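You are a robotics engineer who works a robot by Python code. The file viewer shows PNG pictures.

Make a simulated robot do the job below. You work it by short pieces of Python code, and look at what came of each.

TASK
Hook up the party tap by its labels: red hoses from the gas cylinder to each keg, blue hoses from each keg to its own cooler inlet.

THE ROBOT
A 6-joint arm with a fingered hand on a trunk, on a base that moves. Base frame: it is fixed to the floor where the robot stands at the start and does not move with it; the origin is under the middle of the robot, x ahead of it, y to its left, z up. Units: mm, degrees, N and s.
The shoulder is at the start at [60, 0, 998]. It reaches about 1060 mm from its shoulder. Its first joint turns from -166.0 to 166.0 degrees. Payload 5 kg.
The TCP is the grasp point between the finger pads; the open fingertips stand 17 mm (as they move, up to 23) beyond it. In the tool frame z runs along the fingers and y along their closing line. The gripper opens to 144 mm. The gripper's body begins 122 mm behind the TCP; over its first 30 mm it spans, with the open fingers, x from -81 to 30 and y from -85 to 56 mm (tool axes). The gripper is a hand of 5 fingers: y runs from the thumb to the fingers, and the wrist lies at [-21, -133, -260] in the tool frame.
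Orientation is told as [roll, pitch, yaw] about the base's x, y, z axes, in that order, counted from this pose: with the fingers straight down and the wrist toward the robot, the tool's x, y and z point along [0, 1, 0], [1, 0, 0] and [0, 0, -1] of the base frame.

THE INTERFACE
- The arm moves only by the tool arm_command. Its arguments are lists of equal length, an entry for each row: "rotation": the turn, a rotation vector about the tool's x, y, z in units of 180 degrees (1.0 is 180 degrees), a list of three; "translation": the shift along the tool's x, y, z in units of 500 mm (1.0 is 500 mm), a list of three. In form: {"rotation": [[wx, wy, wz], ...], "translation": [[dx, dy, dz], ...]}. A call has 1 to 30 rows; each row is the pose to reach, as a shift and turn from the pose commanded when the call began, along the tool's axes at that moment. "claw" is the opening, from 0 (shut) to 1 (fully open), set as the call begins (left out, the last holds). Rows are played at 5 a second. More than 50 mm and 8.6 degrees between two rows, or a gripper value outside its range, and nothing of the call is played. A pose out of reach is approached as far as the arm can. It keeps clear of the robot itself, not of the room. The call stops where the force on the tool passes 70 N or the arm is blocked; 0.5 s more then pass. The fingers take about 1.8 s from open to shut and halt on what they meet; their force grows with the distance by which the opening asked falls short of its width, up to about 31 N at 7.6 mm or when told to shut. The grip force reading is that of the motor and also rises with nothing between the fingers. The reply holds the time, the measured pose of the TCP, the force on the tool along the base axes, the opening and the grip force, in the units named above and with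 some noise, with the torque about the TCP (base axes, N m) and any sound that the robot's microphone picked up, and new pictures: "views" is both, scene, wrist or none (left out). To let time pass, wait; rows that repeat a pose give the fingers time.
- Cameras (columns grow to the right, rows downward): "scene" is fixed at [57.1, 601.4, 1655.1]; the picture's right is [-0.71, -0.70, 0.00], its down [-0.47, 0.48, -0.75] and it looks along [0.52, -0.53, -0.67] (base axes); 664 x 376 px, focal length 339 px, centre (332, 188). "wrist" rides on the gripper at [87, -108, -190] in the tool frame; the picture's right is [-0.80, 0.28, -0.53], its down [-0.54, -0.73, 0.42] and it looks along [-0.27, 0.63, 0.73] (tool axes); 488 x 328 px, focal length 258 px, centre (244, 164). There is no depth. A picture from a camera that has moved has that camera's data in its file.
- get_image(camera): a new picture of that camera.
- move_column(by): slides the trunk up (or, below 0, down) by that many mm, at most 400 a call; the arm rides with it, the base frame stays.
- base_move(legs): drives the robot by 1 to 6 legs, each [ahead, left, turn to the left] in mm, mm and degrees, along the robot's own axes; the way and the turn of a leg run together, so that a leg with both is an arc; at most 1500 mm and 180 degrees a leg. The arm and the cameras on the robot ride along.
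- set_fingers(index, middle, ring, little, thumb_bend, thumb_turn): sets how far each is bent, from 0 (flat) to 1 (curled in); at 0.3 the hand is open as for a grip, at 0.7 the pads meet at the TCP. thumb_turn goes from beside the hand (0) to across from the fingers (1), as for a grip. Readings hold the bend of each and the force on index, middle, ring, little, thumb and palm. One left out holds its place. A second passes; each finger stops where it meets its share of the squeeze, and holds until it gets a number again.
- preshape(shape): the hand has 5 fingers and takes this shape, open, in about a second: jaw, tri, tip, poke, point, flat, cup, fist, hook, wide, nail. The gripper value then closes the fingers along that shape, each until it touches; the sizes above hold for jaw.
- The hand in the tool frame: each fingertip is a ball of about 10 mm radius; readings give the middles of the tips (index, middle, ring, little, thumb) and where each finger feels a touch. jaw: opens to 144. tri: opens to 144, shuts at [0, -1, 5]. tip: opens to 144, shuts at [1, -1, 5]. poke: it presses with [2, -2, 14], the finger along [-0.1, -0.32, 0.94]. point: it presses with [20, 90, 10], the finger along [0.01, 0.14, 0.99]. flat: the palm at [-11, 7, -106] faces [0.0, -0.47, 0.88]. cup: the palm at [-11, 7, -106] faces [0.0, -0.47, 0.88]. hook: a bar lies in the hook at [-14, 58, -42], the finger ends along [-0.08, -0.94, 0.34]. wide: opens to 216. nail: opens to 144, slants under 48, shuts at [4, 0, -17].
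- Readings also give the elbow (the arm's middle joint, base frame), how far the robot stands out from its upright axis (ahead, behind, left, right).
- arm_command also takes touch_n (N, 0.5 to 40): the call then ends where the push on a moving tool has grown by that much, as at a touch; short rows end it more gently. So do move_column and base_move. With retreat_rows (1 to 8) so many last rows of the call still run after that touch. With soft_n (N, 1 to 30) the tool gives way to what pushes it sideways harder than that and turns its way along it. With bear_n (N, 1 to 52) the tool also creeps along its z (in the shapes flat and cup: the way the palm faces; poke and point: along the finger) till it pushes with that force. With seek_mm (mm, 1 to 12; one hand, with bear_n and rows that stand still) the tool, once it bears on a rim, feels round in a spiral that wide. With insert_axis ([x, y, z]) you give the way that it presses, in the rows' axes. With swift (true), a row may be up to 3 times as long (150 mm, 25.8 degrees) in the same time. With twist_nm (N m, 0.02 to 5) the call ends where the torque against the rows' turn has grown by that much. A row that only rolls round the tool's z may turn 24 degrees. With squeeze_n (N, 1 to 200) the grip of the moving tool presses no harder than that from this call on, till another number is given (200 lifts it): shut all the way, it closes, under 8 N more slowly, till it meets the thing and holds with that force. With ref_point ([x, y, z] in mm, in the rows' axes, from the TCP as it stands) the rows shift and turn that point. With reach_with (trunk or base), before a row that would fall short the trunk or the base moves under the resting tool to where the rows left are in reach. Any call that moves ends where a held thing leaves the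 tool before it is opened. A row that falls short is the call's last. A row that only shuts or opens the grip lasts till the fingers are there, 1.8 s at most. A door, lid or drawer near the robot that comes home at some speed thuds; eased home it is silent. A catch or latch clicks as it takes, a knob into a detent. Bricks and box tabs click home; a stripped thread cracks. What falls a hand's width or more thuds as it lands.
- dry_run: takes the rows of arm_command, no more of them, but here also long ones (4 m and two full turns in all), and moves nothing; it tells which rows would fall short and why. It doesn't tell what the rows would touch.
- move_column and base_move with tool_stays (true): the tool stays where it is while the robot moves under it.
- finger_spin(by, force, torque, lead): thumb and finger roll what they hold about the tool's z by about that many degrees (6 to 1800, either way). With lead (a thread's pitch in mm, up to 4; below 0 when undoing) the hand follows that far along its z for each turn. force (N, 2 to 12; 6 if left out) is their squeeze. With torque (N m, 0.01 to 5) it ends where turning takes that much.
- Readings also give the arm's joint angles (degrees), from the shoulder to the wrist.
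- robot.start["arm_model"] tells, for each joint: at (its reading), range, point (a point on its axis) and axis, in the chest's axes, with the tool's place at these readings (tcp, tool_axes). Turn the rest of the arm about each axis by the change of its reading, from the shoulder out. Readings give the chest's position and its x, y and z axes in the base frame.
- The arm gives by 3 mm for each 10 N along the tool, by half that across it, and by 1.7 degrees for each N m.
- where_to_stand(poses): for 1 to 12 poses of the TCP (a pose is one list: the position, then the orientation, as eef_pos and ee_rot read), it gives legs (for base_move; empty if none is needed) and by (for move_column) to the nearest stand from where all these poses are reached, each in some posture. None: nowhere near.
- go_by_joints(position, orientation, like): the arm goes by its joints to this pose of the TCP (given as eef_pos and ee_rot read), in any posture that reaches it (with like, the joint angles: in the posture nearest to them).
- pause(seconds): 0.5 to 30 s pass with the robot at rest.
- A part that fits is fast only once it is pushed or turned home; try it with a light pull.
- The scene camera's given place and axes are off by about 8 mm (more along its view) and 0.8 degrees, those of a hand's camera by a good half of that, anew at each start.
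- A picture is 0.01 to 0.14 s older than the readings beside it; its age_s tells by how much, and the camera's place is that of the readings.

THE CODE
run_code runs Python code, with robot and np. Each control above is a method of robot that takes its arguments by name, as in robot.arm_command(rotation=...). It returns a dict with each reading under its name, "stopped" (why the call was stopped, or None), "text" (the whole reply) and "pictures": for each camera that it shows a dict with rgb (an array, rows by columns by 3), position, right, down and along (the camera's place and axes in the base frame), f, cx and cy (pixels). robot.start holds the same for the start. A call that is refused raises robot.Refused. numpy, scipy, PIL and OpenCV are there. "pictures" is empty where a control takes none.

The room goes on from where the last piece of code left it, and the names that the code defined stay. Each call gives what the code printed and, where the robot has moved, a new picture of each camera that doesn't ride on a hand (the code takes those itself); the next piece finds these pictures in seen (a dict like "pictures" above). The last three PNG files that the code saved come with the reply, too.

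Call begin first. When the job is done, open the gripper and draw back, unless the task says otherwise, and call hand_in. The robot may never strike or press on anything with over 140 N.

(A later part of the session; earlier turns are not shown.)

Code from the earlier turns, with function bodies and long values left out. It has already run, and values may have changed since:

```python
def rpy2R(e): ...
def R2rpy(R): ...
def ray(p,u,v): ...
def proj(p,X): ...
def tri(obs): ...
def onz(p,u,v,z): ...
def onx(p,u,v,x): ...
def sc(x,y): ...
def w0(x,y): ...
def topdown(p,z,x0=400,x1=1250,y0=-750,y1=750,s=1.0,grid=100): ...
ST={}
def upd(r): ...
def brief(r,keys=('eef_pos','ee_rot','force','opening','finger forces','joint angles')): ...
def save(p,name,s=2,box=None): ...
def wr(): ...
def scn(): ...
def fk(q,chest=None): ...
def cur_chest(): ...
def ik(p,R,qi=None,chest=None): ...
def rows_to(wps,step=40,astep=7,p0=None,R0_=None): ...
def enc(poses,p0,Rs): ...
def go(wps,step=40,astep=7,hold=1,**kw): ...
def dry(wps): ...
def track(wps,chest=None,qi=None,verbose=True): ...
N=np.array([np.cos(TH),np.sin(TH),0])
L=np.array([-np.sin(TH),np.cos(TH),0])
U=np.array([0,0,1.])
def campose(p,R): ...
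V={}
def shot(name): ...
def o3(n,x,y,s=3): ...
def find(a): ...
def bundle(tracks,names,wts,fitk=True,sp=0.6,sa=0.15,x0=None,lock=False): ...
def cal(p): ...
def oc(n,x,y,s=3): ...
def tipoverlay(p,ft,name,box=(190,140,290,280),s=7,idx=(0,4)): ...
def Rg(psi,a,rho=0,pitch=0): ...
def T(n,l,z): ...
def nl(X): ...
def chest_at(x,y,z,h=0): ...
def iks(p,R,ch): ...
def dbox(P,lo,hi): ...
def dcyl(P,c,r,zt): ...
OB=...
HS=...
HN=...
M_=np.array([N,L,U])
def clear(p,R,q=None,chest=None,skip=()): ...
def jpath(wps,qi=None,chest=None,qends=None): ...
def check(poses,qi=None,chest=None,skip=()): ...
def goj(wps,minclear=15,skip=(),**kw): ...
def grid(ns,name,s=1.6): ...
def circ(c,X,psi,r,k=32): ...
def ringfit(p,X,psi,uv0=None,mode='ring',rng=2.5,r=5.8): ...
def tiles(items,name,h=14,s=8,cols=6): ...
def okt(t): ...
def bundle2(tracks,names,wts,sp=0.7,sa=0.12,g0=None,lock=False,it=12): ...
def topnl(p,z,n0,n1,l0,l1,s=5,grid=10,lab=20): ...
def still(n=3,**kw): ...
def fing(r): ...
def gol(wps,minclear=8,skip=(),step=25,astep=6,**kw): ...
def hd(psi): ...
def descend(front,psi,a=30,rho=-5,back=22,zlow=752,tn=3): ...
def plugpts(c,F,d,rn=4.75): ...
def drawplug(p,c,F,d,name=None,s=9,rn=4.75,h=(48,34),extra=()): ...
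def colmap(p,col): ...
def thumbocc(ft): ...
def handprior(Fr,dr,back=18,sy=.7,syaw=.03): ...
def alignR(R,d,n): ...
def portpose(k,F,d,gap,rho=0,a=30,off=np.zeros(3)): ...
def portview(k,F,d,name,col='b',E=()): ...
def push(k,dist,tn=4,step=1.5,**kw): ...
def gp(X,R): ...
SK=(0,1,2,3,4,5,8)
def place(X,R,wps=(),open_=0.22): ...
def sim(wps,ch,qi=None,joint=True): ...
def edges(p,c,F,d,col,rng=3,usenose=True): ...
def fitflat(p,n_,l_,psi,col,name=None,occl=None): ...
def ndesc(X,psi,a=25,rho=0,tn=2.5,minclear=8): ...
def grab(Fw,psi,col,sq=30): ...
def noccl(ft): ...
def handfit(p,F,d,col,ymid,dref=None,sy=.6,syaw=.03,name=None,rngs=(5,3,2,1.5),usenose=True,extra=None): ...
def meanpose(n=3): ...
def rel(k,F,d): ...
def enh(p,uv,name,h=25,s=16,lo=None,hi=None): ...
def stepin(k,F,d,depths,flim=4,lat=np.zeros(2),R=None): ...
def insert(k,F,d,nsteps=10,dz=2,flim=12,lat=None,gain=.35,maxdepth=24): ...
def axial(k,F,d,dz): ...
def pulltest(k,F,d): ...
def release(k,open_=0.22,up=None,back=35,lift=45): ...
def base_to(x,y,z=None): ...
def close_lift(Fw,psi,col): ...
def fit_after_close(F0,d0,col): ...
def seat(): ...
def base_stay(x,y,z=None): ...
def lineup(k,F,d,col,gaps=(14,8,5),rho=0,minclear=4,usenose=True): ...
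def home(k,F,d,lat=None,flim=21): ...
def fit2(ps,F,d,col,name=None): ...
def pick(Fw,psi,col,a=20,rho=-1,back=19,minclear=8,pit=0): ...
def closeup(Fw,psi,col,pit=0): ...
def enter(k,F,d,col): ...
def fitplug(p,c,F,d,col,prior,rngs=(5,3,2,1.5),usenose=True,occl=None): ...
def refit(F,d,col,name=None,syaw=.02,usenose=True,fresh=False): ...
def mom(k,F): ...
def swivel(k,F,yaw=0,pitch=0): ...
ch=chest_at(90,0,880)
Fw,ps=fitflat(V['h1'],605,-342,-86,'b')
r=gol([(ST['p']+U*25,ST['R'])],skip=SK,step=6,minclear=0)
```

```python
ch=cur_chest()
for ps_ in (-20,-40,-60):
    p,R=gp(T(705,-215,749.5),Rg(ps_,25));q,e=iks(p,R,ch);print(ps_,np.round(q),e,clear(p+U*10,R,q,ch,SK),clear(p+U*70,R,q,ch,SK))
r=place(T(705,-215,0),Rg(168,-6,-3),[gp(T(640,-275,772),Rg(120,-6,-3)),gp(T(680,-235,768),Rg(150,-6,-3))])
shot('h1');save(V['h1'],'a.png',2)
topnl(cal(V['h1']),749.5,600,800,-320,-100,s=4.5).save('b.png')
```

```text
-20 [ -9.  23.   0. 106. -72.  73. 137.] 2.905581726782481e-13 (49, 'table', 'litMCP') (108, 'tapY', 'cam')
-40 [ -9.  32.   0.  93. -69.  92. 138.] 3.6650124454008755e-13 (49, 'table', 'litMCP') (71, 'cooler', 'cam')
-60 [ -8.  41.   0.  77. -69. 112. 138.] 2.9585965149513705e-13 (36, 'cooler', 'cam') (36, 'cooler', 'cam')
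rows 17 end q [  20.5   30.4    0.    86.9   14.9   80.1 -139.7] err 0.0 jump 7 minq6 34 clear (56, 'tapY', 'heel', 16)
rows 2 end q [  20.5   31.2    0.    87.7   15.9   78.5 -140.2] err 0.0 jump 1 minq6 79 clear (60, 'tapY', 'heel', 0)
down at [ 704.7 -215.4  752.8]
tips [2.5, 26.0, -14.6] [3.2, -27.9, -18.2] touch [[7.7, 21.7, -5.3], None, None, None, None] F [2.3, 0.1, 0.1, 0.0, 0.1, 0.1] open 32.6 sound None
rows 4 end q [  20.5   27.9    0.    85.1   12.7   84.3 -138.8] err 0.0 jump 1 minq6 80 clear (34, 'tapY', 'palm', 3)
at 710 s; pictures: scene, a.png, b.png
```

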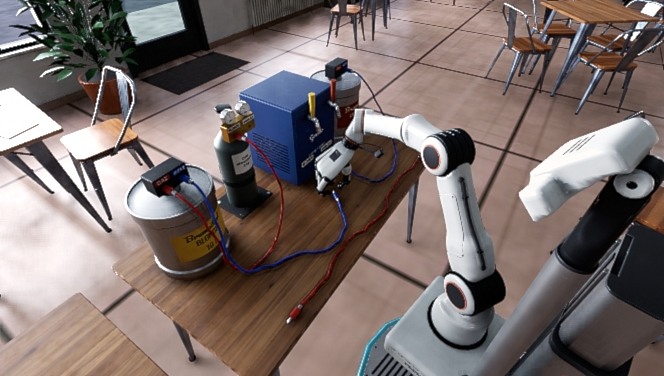

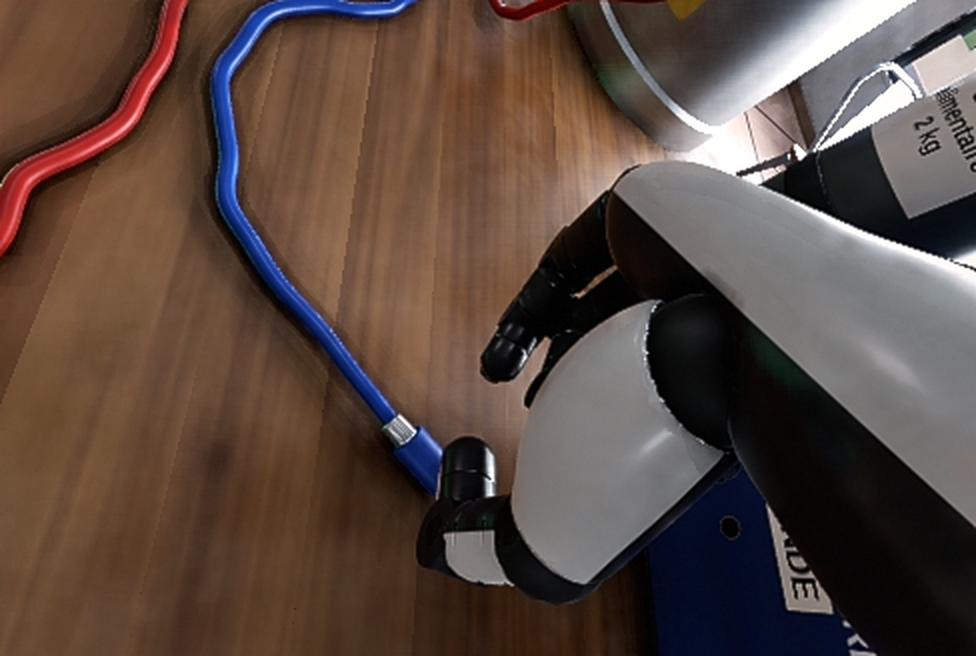

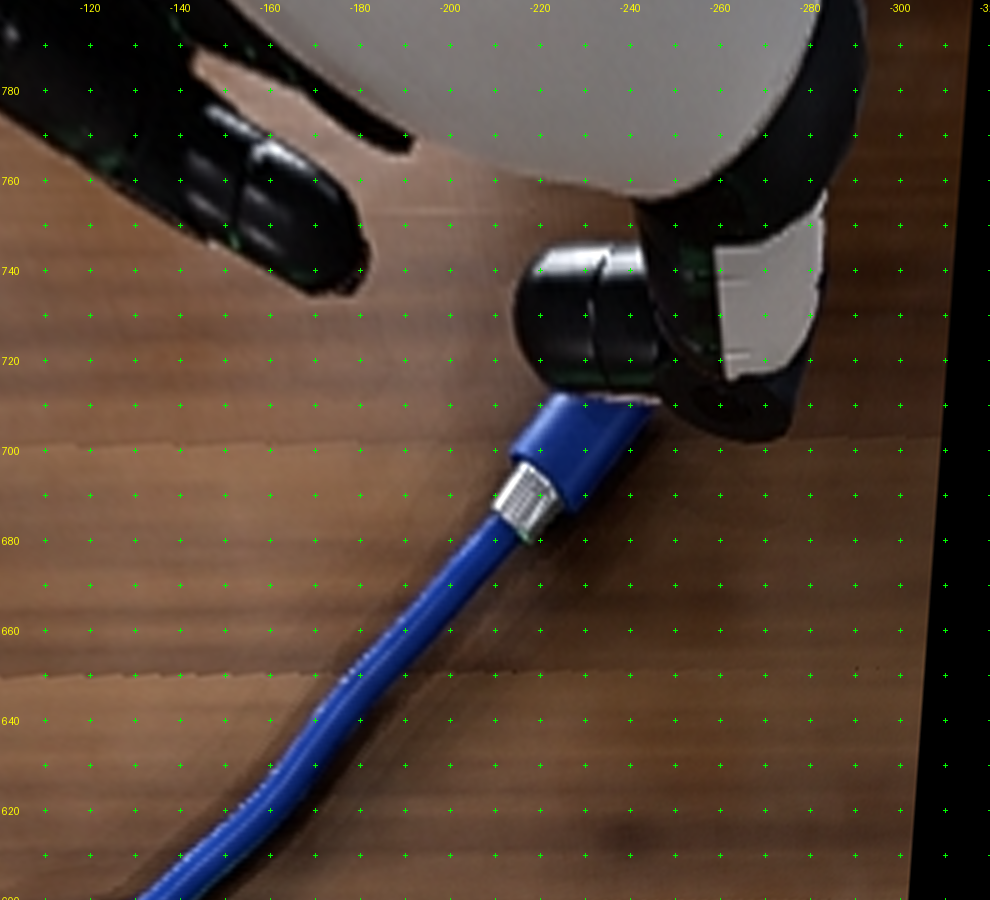

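```python
r=gol([gp(T(620,-200,815),Rg(160,-6,-3))],skip=SK,step=15)
r=goj([gp(T(610,-190,840),Rg(90,10,0)),gp(T(630,-190,840),Rg(20,25,0)),gp(T(720,-240,810)-45*hd(-28),Rg(-28,25,0))],skip=SK)
shot('h1');save(V['h1'],'a.png',2)
topnl(cal(V['h1']),749.5,640,800,-320,-150,s=5).save('b.png')
```

```text
rows 6 end q [  24.1   12.5    0.   104.5   16.5   77.4 -135.2] err 0.0 jump 3 minq6 77 clear (43, 'tapY', 'palm', 0)
rows 42 end q [ -9.4  19.    0.  102.7 -70.8  86.3 130.8] err 0.0 jump 9 minq6 40 clear (100, 'table', 'litMCP', 41)
at 722 s; pictures: scene, a.png, b.png
```

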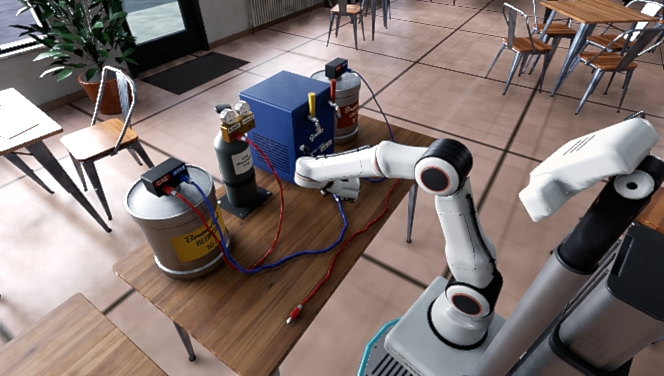

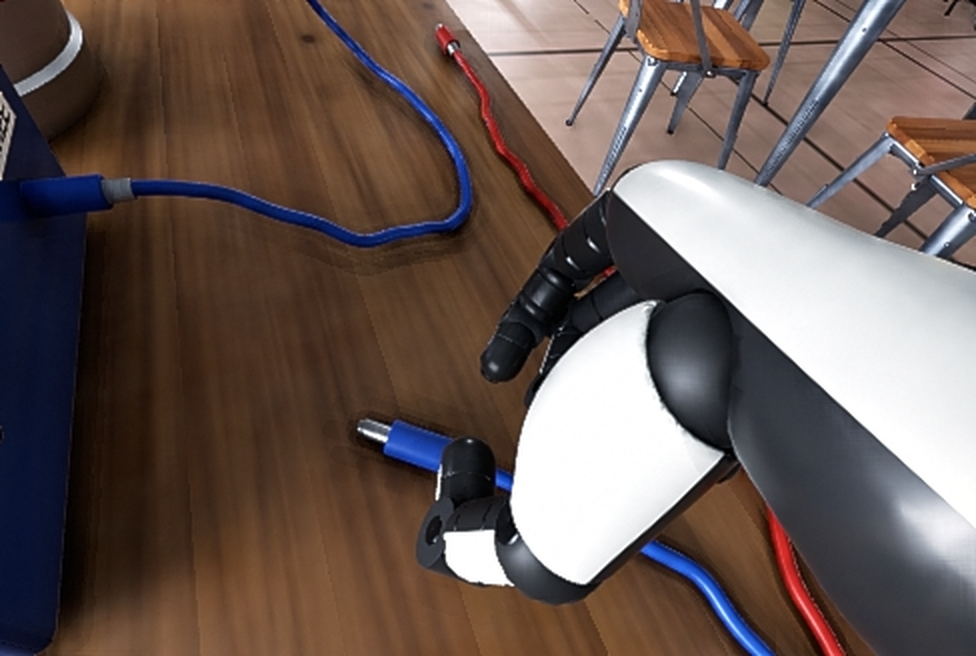

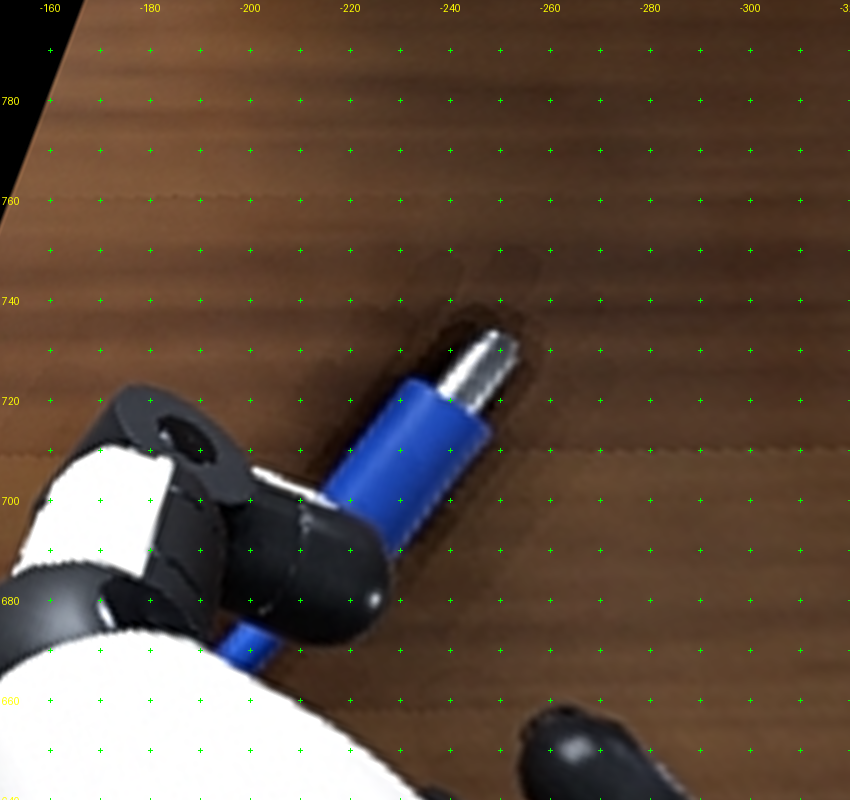

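```python
Fw,psi=fitflat(V['h1'],719,-240,-28,'b',name='b.png')
Fg,dg=pick(Fw,psi,'b',a=25)
print(Fg,dg)
for rho in (25,35,45,55):
    print(rho);q=sim([portpose('cB',Fg,dg,60,rho,25),portpose('cB',Fg,dg,-19,rho,25)],cur_chest(),joint=False)
```

```text
front [ 718.8 -240.1  749.5] psi -28.5 91
rows 4 end q [ -7.4  24.9   0.   98.8 -69.6  84.  133.7] err 0.0 jump 1 minq6 84 clear (68, 'table', 'litMCP', 3)
rows 4 end q [ -7.4  27.5   0.  100.  -69.3  80.6 137.8] err 0.0 jump 1 minq6 81 clear (36, 'table', 'litMCP', 3)
tips [3.0, 26.3, -15.5] [3.2, -27.1, -17.8] touch [[-2.7, 19.6, -6.8], None, None, None, None] F [1.4, 0.0, 0.0, 0.0, 0.1, 0.1] open 31.8 sound None
at [ 703.6 -228.7  752.4] want [ 704.  -228.2  746. ] stopped in row 13: the force on the tool changed by as much as was asked; the commanded pose now lies on the row's line, as far along as the tool got
tips [3.0, 26.3, -15.5] [3.2, -27.1, -17.8] touch [[-4.5, 18.9, -7.3], None, None, None, None] F [2.4, 0.0, 0.0, 0.0, 0.0, 0.0] open 32.5 sound None
[0.24, -1.12, 2.49] [ 703.7 -228.   753.1]
tips [5.4, 14.9, -16.8] [2.7, -18.5, -19.1] touch [[3.2, 7.3, -16.2], None, None, None, [3.6, -8.7, -19.1]] F [10.9, 0.0, 0.0, 0.1, 10.9, 0.0] open 11.4 sound None
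expected [21.  -1.9 -7.4] [90.5 -4.  42.3]
F [22.3 -2.7 -6. ] d [90.  -5.8 43.1] tilt 25.6 yaw -3.3 at grip [  5.2  -1.6 -14.2] tip [38.5 -3.7  1.8] 57
rows 3 end q [ -7.5  25.    0.   99.1 -69.5  84.  134.1] err 0.0 jump 1 minq6 82 clear (49, 'table', 'litMCP', 0)
tips [5.4, 14.9, -16.8] [2.7, -18.5, -19.1] touch [[4.2, 7.0, -15.7], None, None, None, [2.8, -8.6, -18.0]] F [10.9, 0.1, 0.0, 0.0, 11.0, 0.1] open 11.4 sound None
[22.3 -2.7 -6. ] [ 0.9 -0.1  0.4]
25
rows 4 end q [  -8.2   32.2    0.    95.1 -102.3   69.8  128.5] err 0.0 jump 4 minq6 69 clear (28, 'cooler', 'idxMCP', 3)
35
rows 4 end q [ -10.2   35.7    0.    95.9 -114.5   79.3  130.6] err 0.0 jump 4 minq6 79 clear (28, 'cooler', 'idxMCP', 3)
45
rows 4 end q [ -11.5   39.9    0.    95.8 -125.9   89.7  130.1] err 0.0 jump 4 minq6 90 clear (28, 'cooler', 'idxMCP', 3)
55
rows 4 end q [ -12.    44.7    0.    95.   104.9 -100.7    9.7] err 0.0 jump 4 minq6 -103 clear (22, 'table', 'wrist', 0)
at 732 s; pictures: scene, b.png, a.png
```

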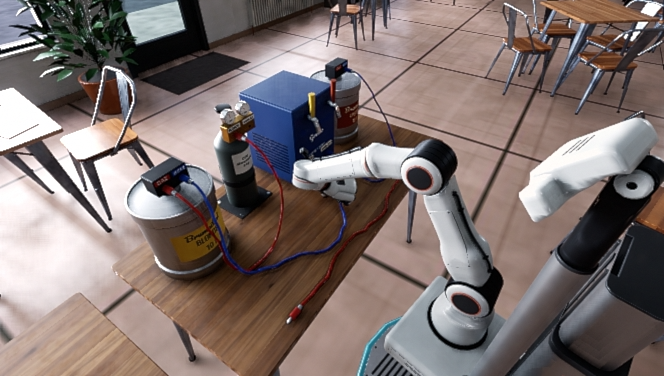

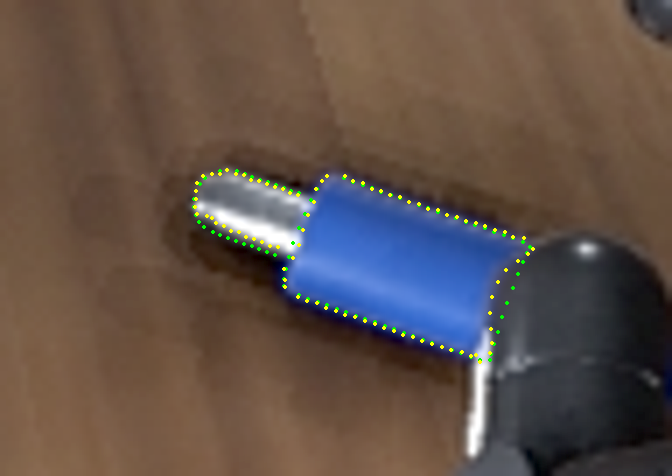

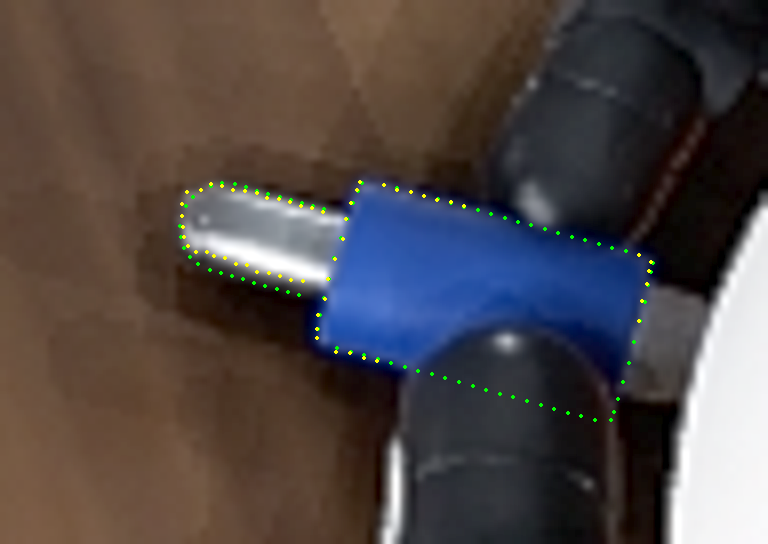

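```python
def clearall(p,R):
    q,e=ik(p,R,np.array(ST['r']['joint angles']),None)
    P=p+HS[:,:3]@R.T;rad=HS[:,3];pts=fk(q,None)[2];P=np.r_[P,[pts[5]+(pts[4]-pts[5])*k/4 for k in range(1,6)]];rad=np.r_[rad,[55]*5];P=P@M_.T
    out={}
    for k,f in OB.items():
        d=f(P)-rad
        for j in SK: d[j]=1e9
        if d.min()<120: out[k]=(round(d.min()),HN[d.argmin()])
    return out
for rho in (10,15,20,25):
    print(rho,clearall(*portpose('cB',Fg,dg,-19,rho,25)))
r=gol([portpose('cB',Fg,dg,80,18,25)],skip=SK,step=12,astep=4,hold=3);fing(r)
F1,d1=refit(Fg,dg,'b','a.png',fresh=True);print(rel('cB',F1,d1))
save(V['i2'],'b.png',2)
```

```text
10 {'table': (104, 'litMCP'), 'cooler': (28, 'idxMCP'), 'tapY': (29, 'palm'), 'tapR': (110, 'idxMCP'), 'cyl': (103, 'cam'), 'reg': (100, 'cam')}
15 {'table': (102, 'thenar'), 'cooler': (28, 'idxMCP'), 'tapY': (34, 'palm'), 'tapR': (114, 'idxMCP'), 'cyl': (96, 'cam'), 'reg': (106, 'cam')}
20 {'table': (95, 'thenar'), 'cooler': (28, 'idxMCP'), 'tapY': (41, 'palm'), 'tapR': (120, 'idxMCP'), 'cyl': (91, 'cam'), 'reg': (116, 'cam')}
25 {'table': (88, 'thenar'), 'cooler': (28, 'idxMCP'), 'tapY': (48, 'palm'), 'cyl': (87, 'cam')}
rows 11 end q [ -5.6  16.8   0.  114.5 -97.7  61.5 134.4] err 0.0 jump 3 minq6 61 clear (69, 'table', 'litMCP', 0)
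tips [5.0, 13.7, -16.8] [3.9, -17.8, -18.5] touch [[3.9, 6.5, -16.2], None, None, None, [3.6, -10.2, -15.7]] F [12.3, 0.0, 0.0, 0.0, 12.2, 0.0] open 10.2 sound None
priors y -1.7 yaw -1.8 F [23.6 -2.3 -7. ] d [92.1 -3.1 38.9] tilt 22.9 yaw -1.8 at grip [  6.1  -1.7 -14.4] tip [40.2 -2.8 -0. ] 39
[-79.7  -0.1   2.4]
at 736 s; pictures: scene, a.png, b.png
```

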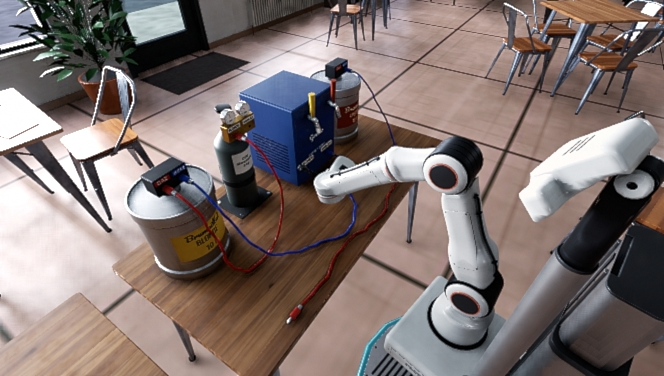

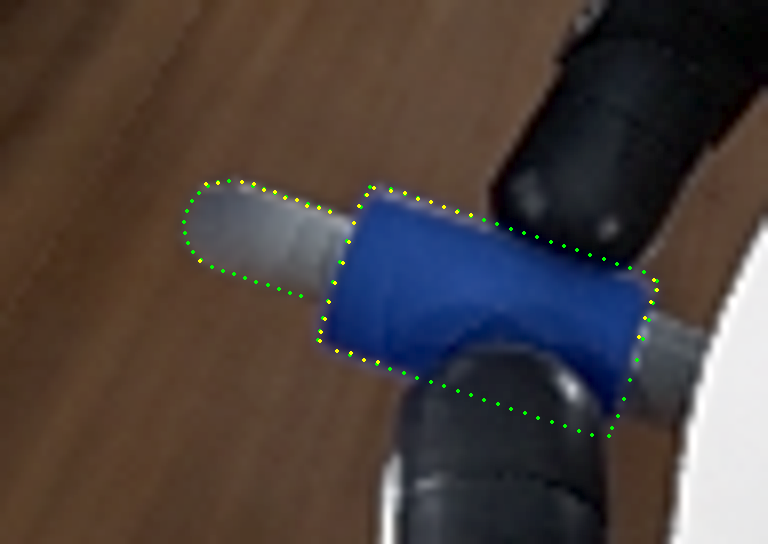

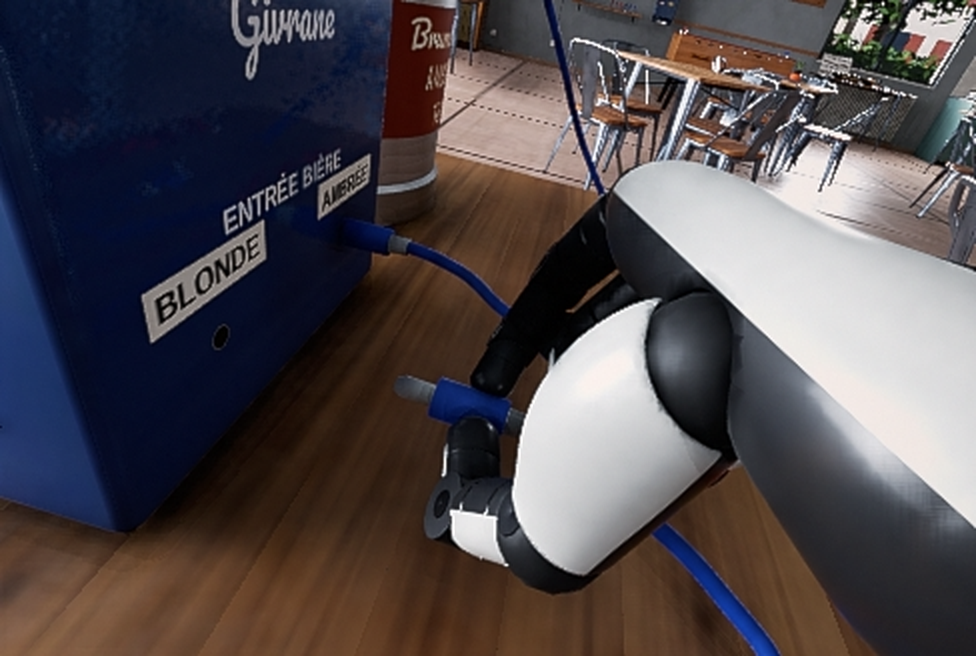

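```python
F1,d1=lineup('cB',F1,d1,'b',gaps=(22,10,5),rho=20)
fing(ST['r'])
```

```text
rows 6 end q [ -6.6  25.4   0.  101.9 -95.3  64.8 125.3] err 0.0 jump 2 minq6 62 clear (51, 'tapY', 'palm', 5)
priors y -1.4 yaw -3.2 F [23.7 -2.4 -5.5] d [94.  -5.2 33.8] tilt 19.8 yaw -3.0 at grip [  5.9  -1.4 -11.9] tip [40.6 -3.3  0.6] 43
   rel [-20.2   1.9  -1.6]
rows 2 end q [ -7.2  28.3   0.   96.1 -92.1  69.3 118.3] err 0.0 jump 3 minq6 67 clear (39, 'tapY', 'palm', 1)
priors y -1.2 yaw -3.0 F [23.4 -2.  -5.6] d [93.7 -4.8 34.6] tilt 20.2 yaw -2.7 at grip [  5.6  -1.1 -12.2] tip [40.3 -2.9  0.6] 38
   rel [-11.9   0.5   2.6]
rows 1 end q [ -7.2  28.8   0.   95.5 -92.2  68.7 118.6] err 0.0 jump 1 minq6 69 clear (38, 'tapY', 'palm', 0)
priors y -1.3 yaw -2.9 F [23.6 -2.2 -6.2] d [93.3 -4.9 35.5] tilt 20.8 yaw -2.8 at grip [  5.9  -1.3 -12.9] tip [40.4 -3.1  0.2] 44
   rel [-4.1 -2.1 -1.5]
ring seen [191.1 189.4] pred [192.4 188.1] score 0.06
tip rel port (n,left,up) [-4.1 -2.1 -1.5] axis err deg (left,up) [-0.4 -0.5]
tips [5.6, 14.1, -15.5] [3.9, -17.8, -18.5] touch [[4.9, 6.3, -16.2], None, None, None, [4.3, -9.2, -16.9]] F [11.7, 0.1, 0.0, 0.1, 11.7, 0.0] open 11.1 sound None
at 741 s; pictures: scene, a.png
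```

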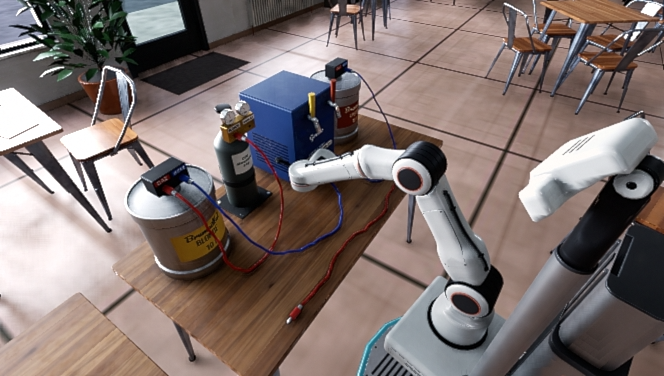

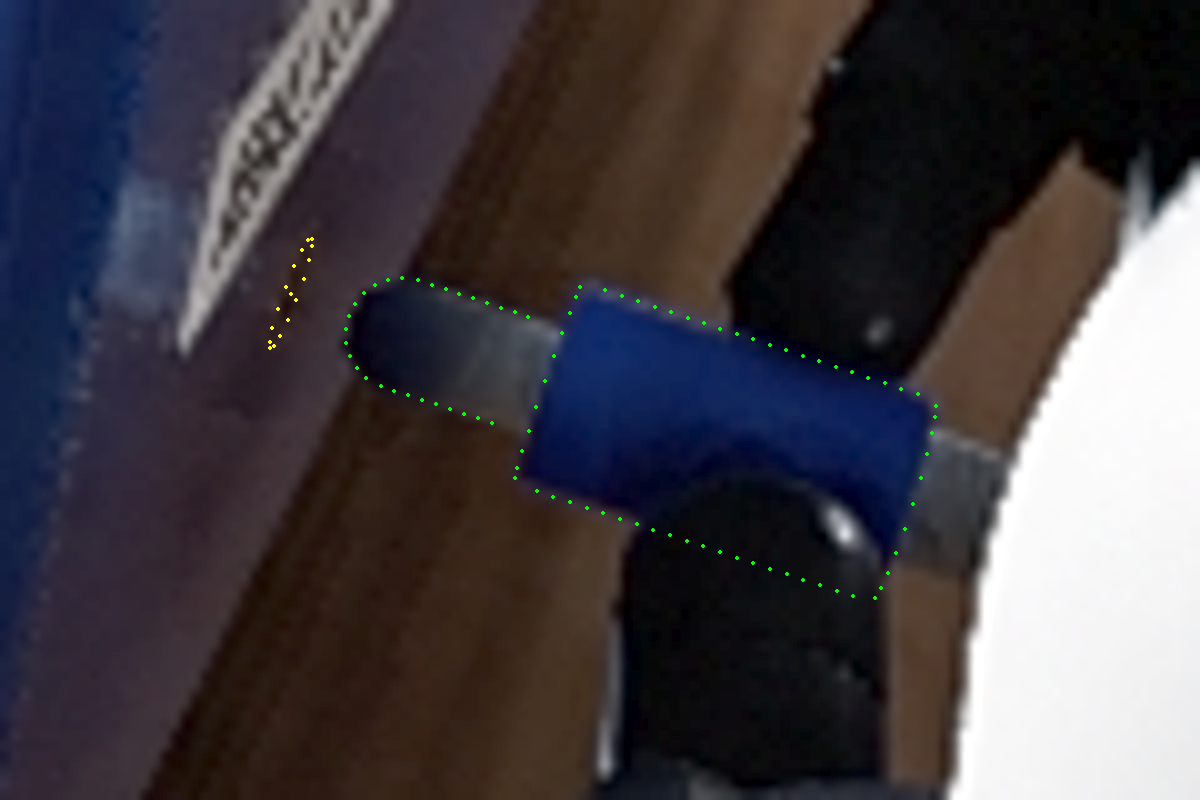

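```python
r=enter('cB',F1,d1,'b')
```

```text
tip [-2.9 -0.2 -0.9] F [ 0.   0.  -0.5] open 11.1 ff 11.5 11.7 [5.6, 14.1, -15.5] [3.9, -17.8, -18.5]  
tip [-0.4 -0.3 -0.3] F [-0.1  0.2 -0.2] open 11.1 ff 11.7 11.8 [5.6, 14.1, -15.5] [3.9, -17.8, -18.5]  
tip [ 2.2  0.7 -0.3] F [ 0.2  0.1 -0.3] open 11.1 ff 11.7 11.6 [5.6, 14.1, -15.5] [3.9, -17.8, -18.5]  
tip [ 2.1  0.8 -0.2] F [-0.2 -0.  -0.2] open 11.1 ff 11.7 11.7 [5.6, 14.1, -15.5] [3.9, -17.8, -18.5]  
tip [ 3.3 -0.6 -0.9] F [-0.6  0.1  0.3] open 11.1 ff 11.8 11.6 [5.6, 14.1, -15.5] [3.9, -17.8, -18.5]  
tip [ 4.9  1.3 -0.4] F [-1.1 -0.2  0.3] open 11.1 ff 11.9 11.7 [5.6, 14.1, -15.5] [3.9, -17.8, -18.5]  
tip [6.4 1.3 0.1] F [-1.8  0.8  0.3] open 11.0 ff 12.1 12.5 [3.7, 14.2, -16.2] [3.0, -18.4, -17.7]  
tip [ 9.7  1.3 -0. ] F [-2.3 -1.5  0.6] open 10.9 ff 25.2 24.5 [3.7, 14.2, -16.2] [3.4, -17.3, -19.2]  
ring seen [210.1 195.4] pred [207.  192.5] score 0.48
tip rel port (n,left,up) [ 9.7  1.3 -0. ] axis err deg (left,up) [-0.3 -0.6]
at 751 s; pictures: scene, b.png
```

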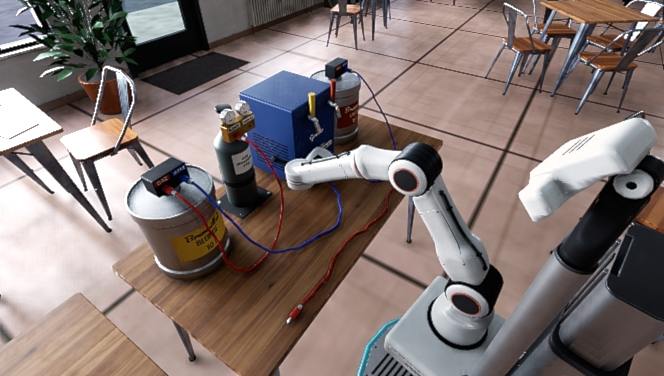

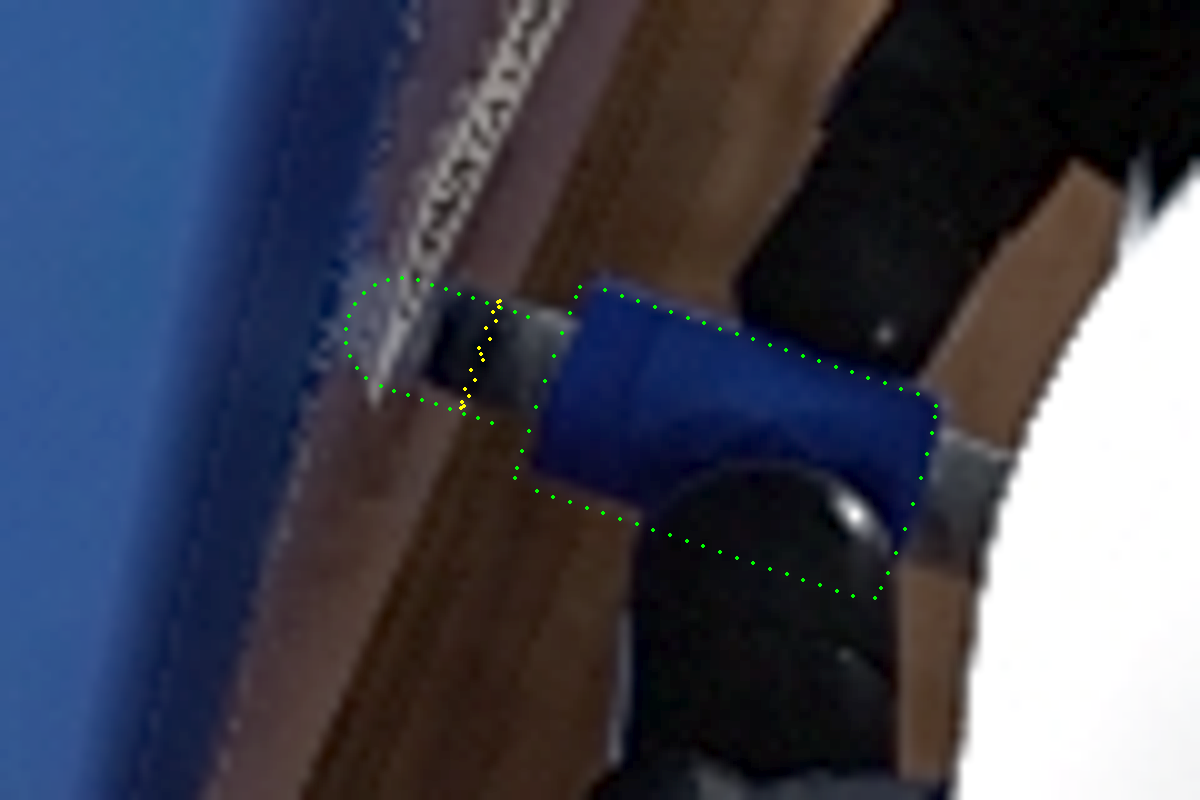

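```python
r=insert('cB',F1,d1,14,dz=1.6,flim=21,gain=.4)
portview('cB',F1,d1,'a.png','b')
print(mom('cB',F1)*100)
if 'snap' in r['text']: ok=pulltest('cB',F1,d1)
```

```text
tip [9.  2.5 0.6] F [-2.4 -0.   0.3] open 11.0 ff 21.5 20.8 [3.7, 14.2, -16.2] [3.4, -17.3, -19.2]  
tip [11.8  2.9 -0.1] F [-0.9 -1.8  0.1] open 10.4 ff 16.3 15.8 [5.8, 13.8, -16.1] [4.7, -16.7, -18.6]  
tip [13.5  0.5 -1. ] F [-2.9 -0.4  0.4] open 10.5 ff 26.4 23.1 [6.9, 13.3, -16.3] [2.4, -17.5, -19.1]  
tip [15.   0.1  1. ] F [-4.6 -0.8  0.5] open 10.7 ff 25.6 24.7 [3.8, 14.5, -16.9] [2.4, -17.5, -19.1]  
tip [15.2  0.   0.9] F [-5.7  1.7  0.5] open 10.8 ff 25.3 25.6 [3.8, 14.5, -16.9] [2.4, -17.5, -19.1]  
tip [15.7 -0.3 -0.3] F [-9.8  1.4  0.8] open 10.8 ff 25.6 25.7 [3.8, 14.5, -16.9] [2.4, -17.5, -19.1]  
tip [16.5  0.2 -0.1] F [-11.5  -0.3   1. ] open 10.8 ff 26.3 24.6 [3.8, 14.5, -16.9] [2.4, -17.5, -19.1]  
tip [16.9  0.2 -0.1] F [-13.6   0.3   1.1] open 10.9 ff 26.2 24.9 [3.8, 14.5, -16.9] [2.7, -16.2, -19.0]  
tip [20.2  0.4 -0.6] F [-11.9   0.6   0.9] open 10.9 ff 26.2 25.1 [3.8, 14.5, -16.9] [2.7, -16.2, -19.0]  
tip [20.9  0.8  0.6] F [-11.8  -0.3   0.3] open 10.8 ff 26.2 24.0 [3.8, 14.5, -16.9] [2.7, -16.2, -19.0]  ['heard: snap']
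ring seen [218.4 203.6] pred [219.7 200. ] score 0.20
tip rel port (n,left,up) [20.9  0.8  0.6] axis err deg (left,up) [-0.5 -0.4]
[-3.  -3.2 -1.2]
  dz 1 tip [21.4  0.7  0.6] F [-12.7  -0.2   0.4]  
  dz -2 tip [21.   0.8  0.3] F [-9.   0.3 -0.3]  
  dz -2 tip [20.6  0.9  0.2] F [-4.5 -1.  -0.6]  
  dz -2 tip [19.7  1.9  0.1] F [-0.1 -1.8 -1.5]  
  dz -1.2 tip [19.3  2.3  0.4] F [ 4.5 -2.4 -3.2]  
  dz -1.2 tip [18.9  1.2 -0. ] F [ 7.1 -1.8 -3.7]  
  dz 2.0207873382269375 tip [19.2  1.2  0.1] F [ 1.9 -1.7 -2.6]  
  dz 0.5501634183024885 tip [20.9  1.3  0.9] F [ 0.5 -0.1 -1.1]  
holds a pull: True
at 773 s; pictures: scene, a.png
```

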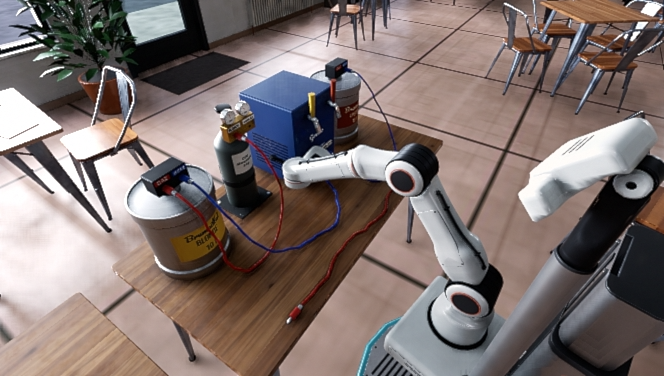

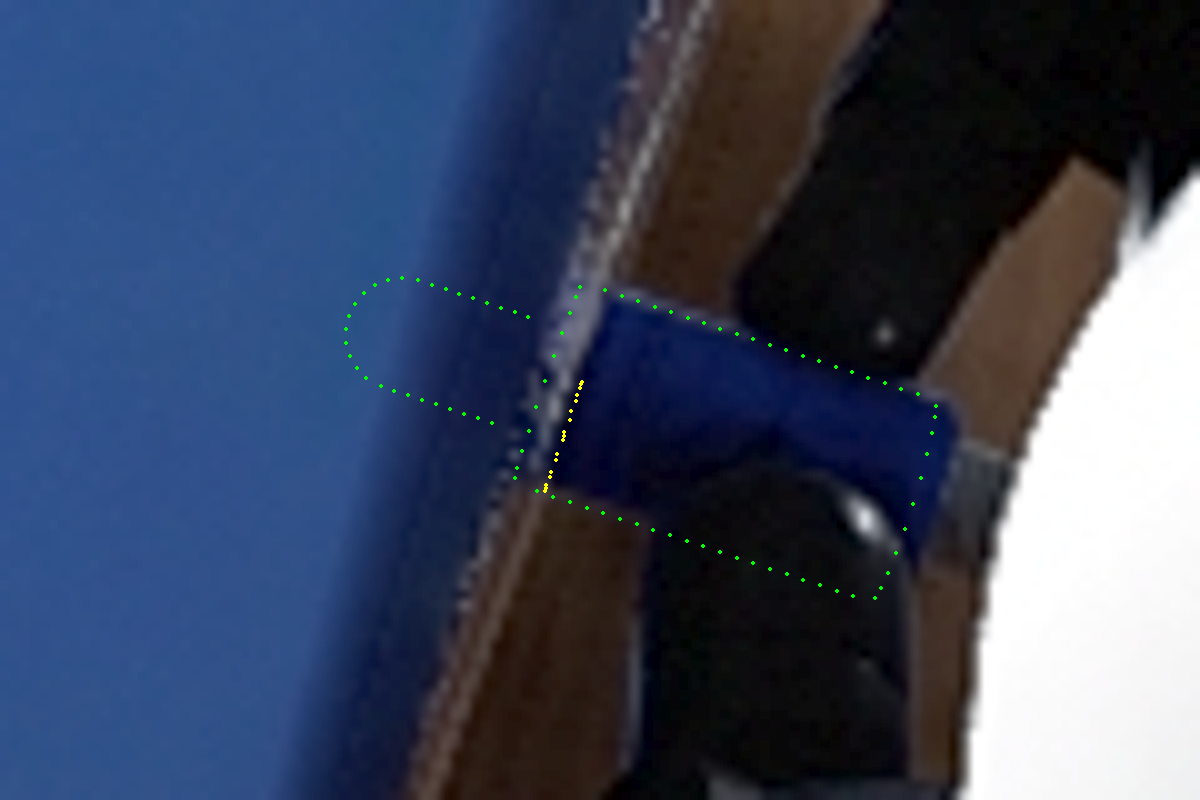

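```python
up=np.cos(np.radians(25))*U+np.sin(np.radians(25))*L
r=still(5,claw=.22);fing(r)
r=gol([(ST['p']+up*20-N*6,ST['R']),(ST['p']+up*34-N*50,ST['R']),(ST['p']+up*50-N*140,ST['R'])],skip=SK,step=6,touch_n=6,minclear=15);brief(r)
save(shot('w'),'a.png',2)
topnl(scn(),749.5,450,950,-880,480,s=1.1,grid=100,lab=100).save('b.png')
```

```text
tips [2.7, 26.9, -16.5] [2.6, -28.2, -18.0] touch None F [0.1, 0.0, 0.1, 0.0, 0.0, 0.1] open 32.5 sound None
rows 18 end q [ -9.5   8.8   0.  116.5 -92.4  70.7 119.6] err 0.0 jump 2 minq6 71 clear (21, 'cooler', 'idxMCP', 0)
stopped: None | eef_pos=[733.2, -113.7, 842.4] ee_rot=[21.2, -19.9, -82.6] force=[-0.6, -0.8, -0.8] opening=32.5 finger forces=[0.0, 0.0, 0.1, 0.0, 0.1, 0.0] joint angles=[-9.5, 8.9, 0.0, 116.5, -92.6, 70.8, 119.7]
at 782 s; pictures: scene, a.png, b.png
```

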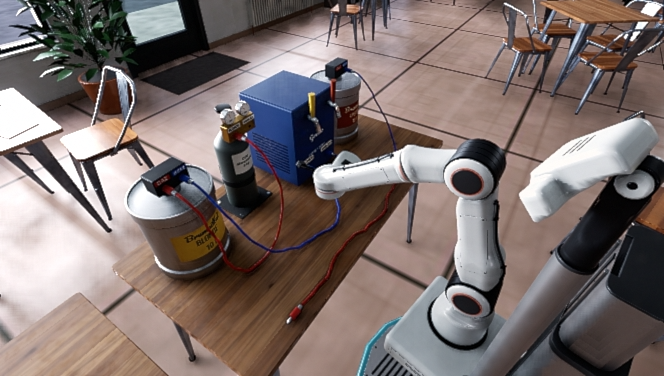

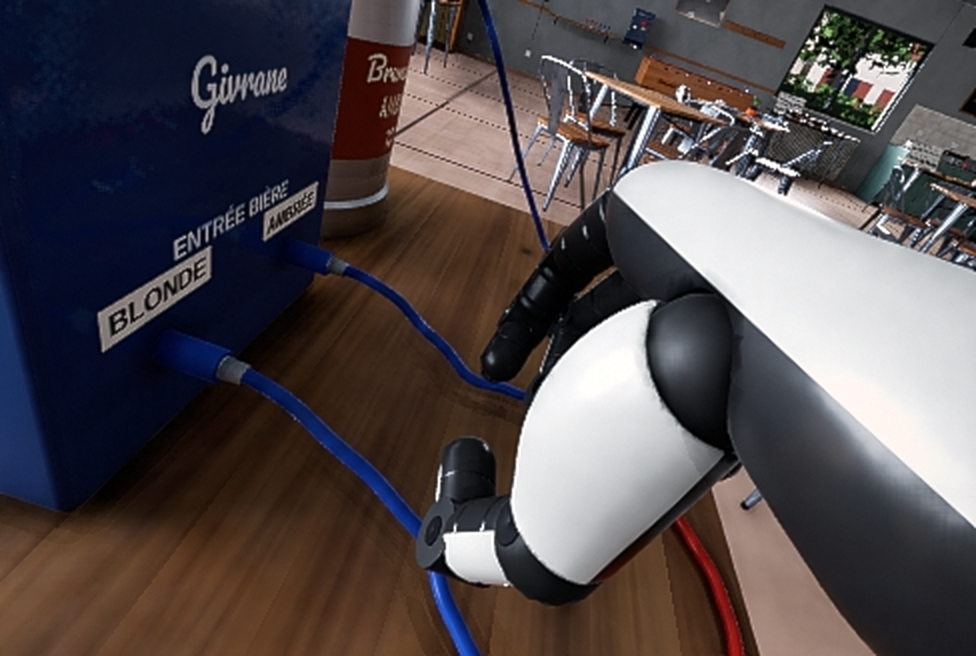

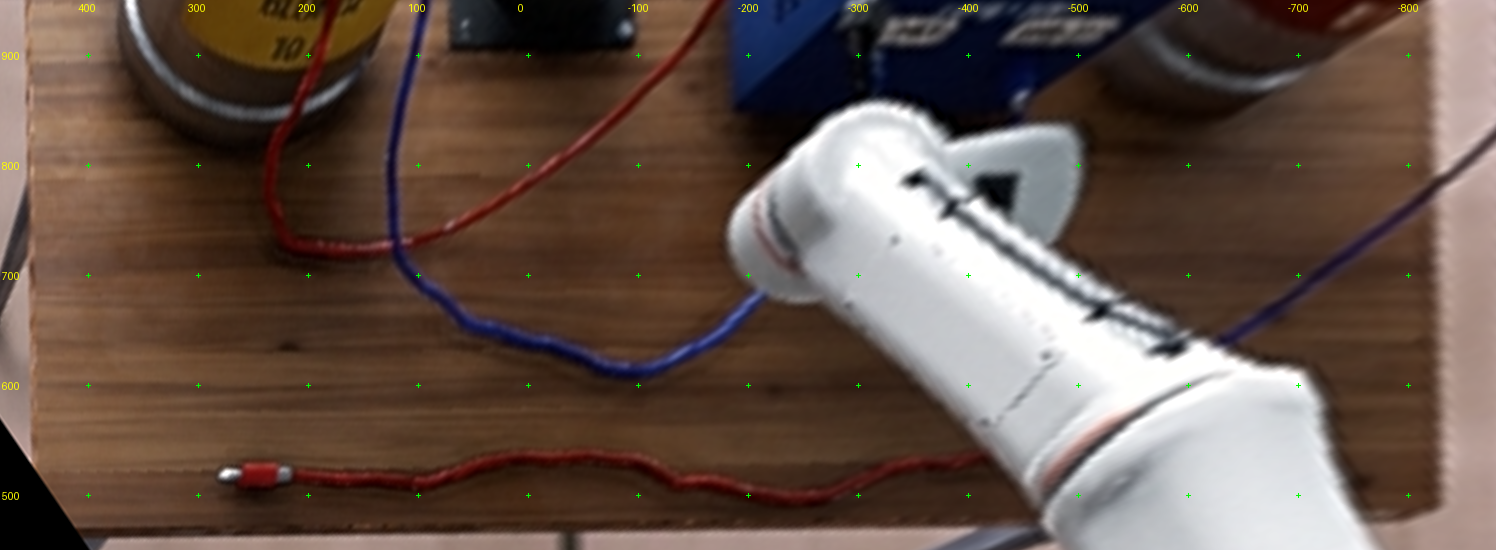

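```python
X=T(545,-680,749.5)
for bx,by,bz in [(140,-250,880),(160,-330,880),(185,-380,880),(185,-380,830),(150,-300,830)]:
    ch=chest_at(bx,by,bz);print('stand',bx,by,bz,nl(ch[0]))
    p,R=gp(X,Rg(-85,22));q,e=iks(p,R,ch);print('  pick',np.round(q),round(e,1),clear(p,R,q,ch,SK))
    ch=chest_at(bx,by,1000)
    for rho in (5,12,20):
        p,R=portpose('kRG',Fg,dg,-19,rho,22);q,e=iks(p,R,ch);print('  port',rho,np.round(q),round(e,1),clear(p,R,q,ch,SK))
```

```text
stand 140 -250 880 [  94.5 -270.5  880. ]
  pick [ 19.  36.   0.  85. -66. 108. 138.] 0.0 (44, 'table', 'litMCP')
  port 5 [  4.  41.   0.  53. -61.  69.  81.] 0.0 (48, 'cplR', 'idxMCP')
  port 12 [  3.  39.   0.  58. -71.  67.  88.] 0.0 (37, 'tapR', 'wrist')
  port 20 [  1.  39.   0.  63. -82.  67.  96.] 0.0 (7, 'tapR', 'wrist')
stand 160 -330 880 [ 100.3 -352.8  880. ]
  pick [ 12.  30.   0.  95. -62. 108. 145.] 0.0 (44, 'table', 'litMCP')
  port 5 [ -2.  36.   0.  61. -66.  72.  88.] 0.0 (48, 'cplR', 'idxMCP')
  port 12 [ -4.  35.   0.  64. -75.  72.  94.] 0.0 (37, 'tapR', 'wrist')
  port 20 [ -6.  36.   0.  68. -86.  73. 100.] 0.0 (7, 'tapR', 'wrist')
stand 185 -380 880 [ 116.2 -406.4  880. ]
  pick [  8.  25.   0. 102. -59. 107. 150.] 0.0 (44, 'table', 'litMCP')
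  port 5 [ -7.  32.   0.  68. -69.  74.  93.] 0.0 (48, 'cplR', 'idxMCP')
  port 12 [ -9.  32.   0.  70. -78.  75.  97.] 0.0 (37, 'tapR', 'wrist')
  port 20 [-11.  33.   0.  73. -88.  78. 102.] 0.0 (7, 'tapR', 'wrist')
stand 185 -380 830 [ 116.2 -406.4  830. ]
  pick [  8.  22.   0. 100. -63. 115. 143.] 0.0 (44, 'table', 'litMCP')
  port 5 [ -7.  32.   0.  68. -69.  74.  93.] 0.0 (48, 'cplR', 'idxMCP')
  port 12 [ -9.  32.   0.  70. -78.  75.  97.] 0.0 (37, 'tapR', 'wrist')
  port 20 [-11.  33.   0.  73. -88.  78. 102.] 0.0 (7, 'tapR', 'wrist')
stand 150 -300 830 [  95.6 -321.5  830. ]
  pick [ 15.  29.   0.  89. -67. 115. 136.] 0.0 (44, 'table', 'litMCP')
  port 5 [  0.  38.   0.  58. -64.  71.  85.] 0.0 (48, 'cplR', 'idxMCP')
  port 12 [ -2.  37.   0.  62. -74.  70.  92.] 0.0 (37, 'tapR', 'wrist')
  port 20 [ -4.  37.   0.  66. -85.  71.  98.] 0.0 (7, 'tapR', 'wrist')
at 782 s; pictures: none, as the robot has not moved
```

```python
print(ST['r']['fingertips'])
r=gol([gp(T(590,-230,900),Rg(0,22,0))],skip=SK,step=15,astep=4)
c=ST['r']['chest position']
r=upd(robot.base_move(legs=[[0,-330-c[1],0],[160-c[0],0,0]]));print(r['stopped'],r['chest position'],nl(ST['p']))
shot('h0');save(V['h0'],'a.png',2)
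topnl(cal(V['h0']),749.5,450,800,-850,-400,s=2.5,grid=50,lab=50).save('b.png')
```

```text
[[2.7, 26.9, -16.5], [-12.7, -5.0, -67.3], [-36.7, -10.3, -79.1], [-51.5, -10.8, -87.5], [2.6, -28.2, -18.0]]
rows 8 end q [ -1.1 -12.3   0.  124.6 -64.7  66.7 103. ] err 0.0 jump 4 minq6 67 clear (99, 'tapY', 'idxMCP', 0)
None [158.0, -330.5, 881.3] [ 604.8 -568.9  883.3]
at 788 s; pictures: scene, a.png, b.png
```

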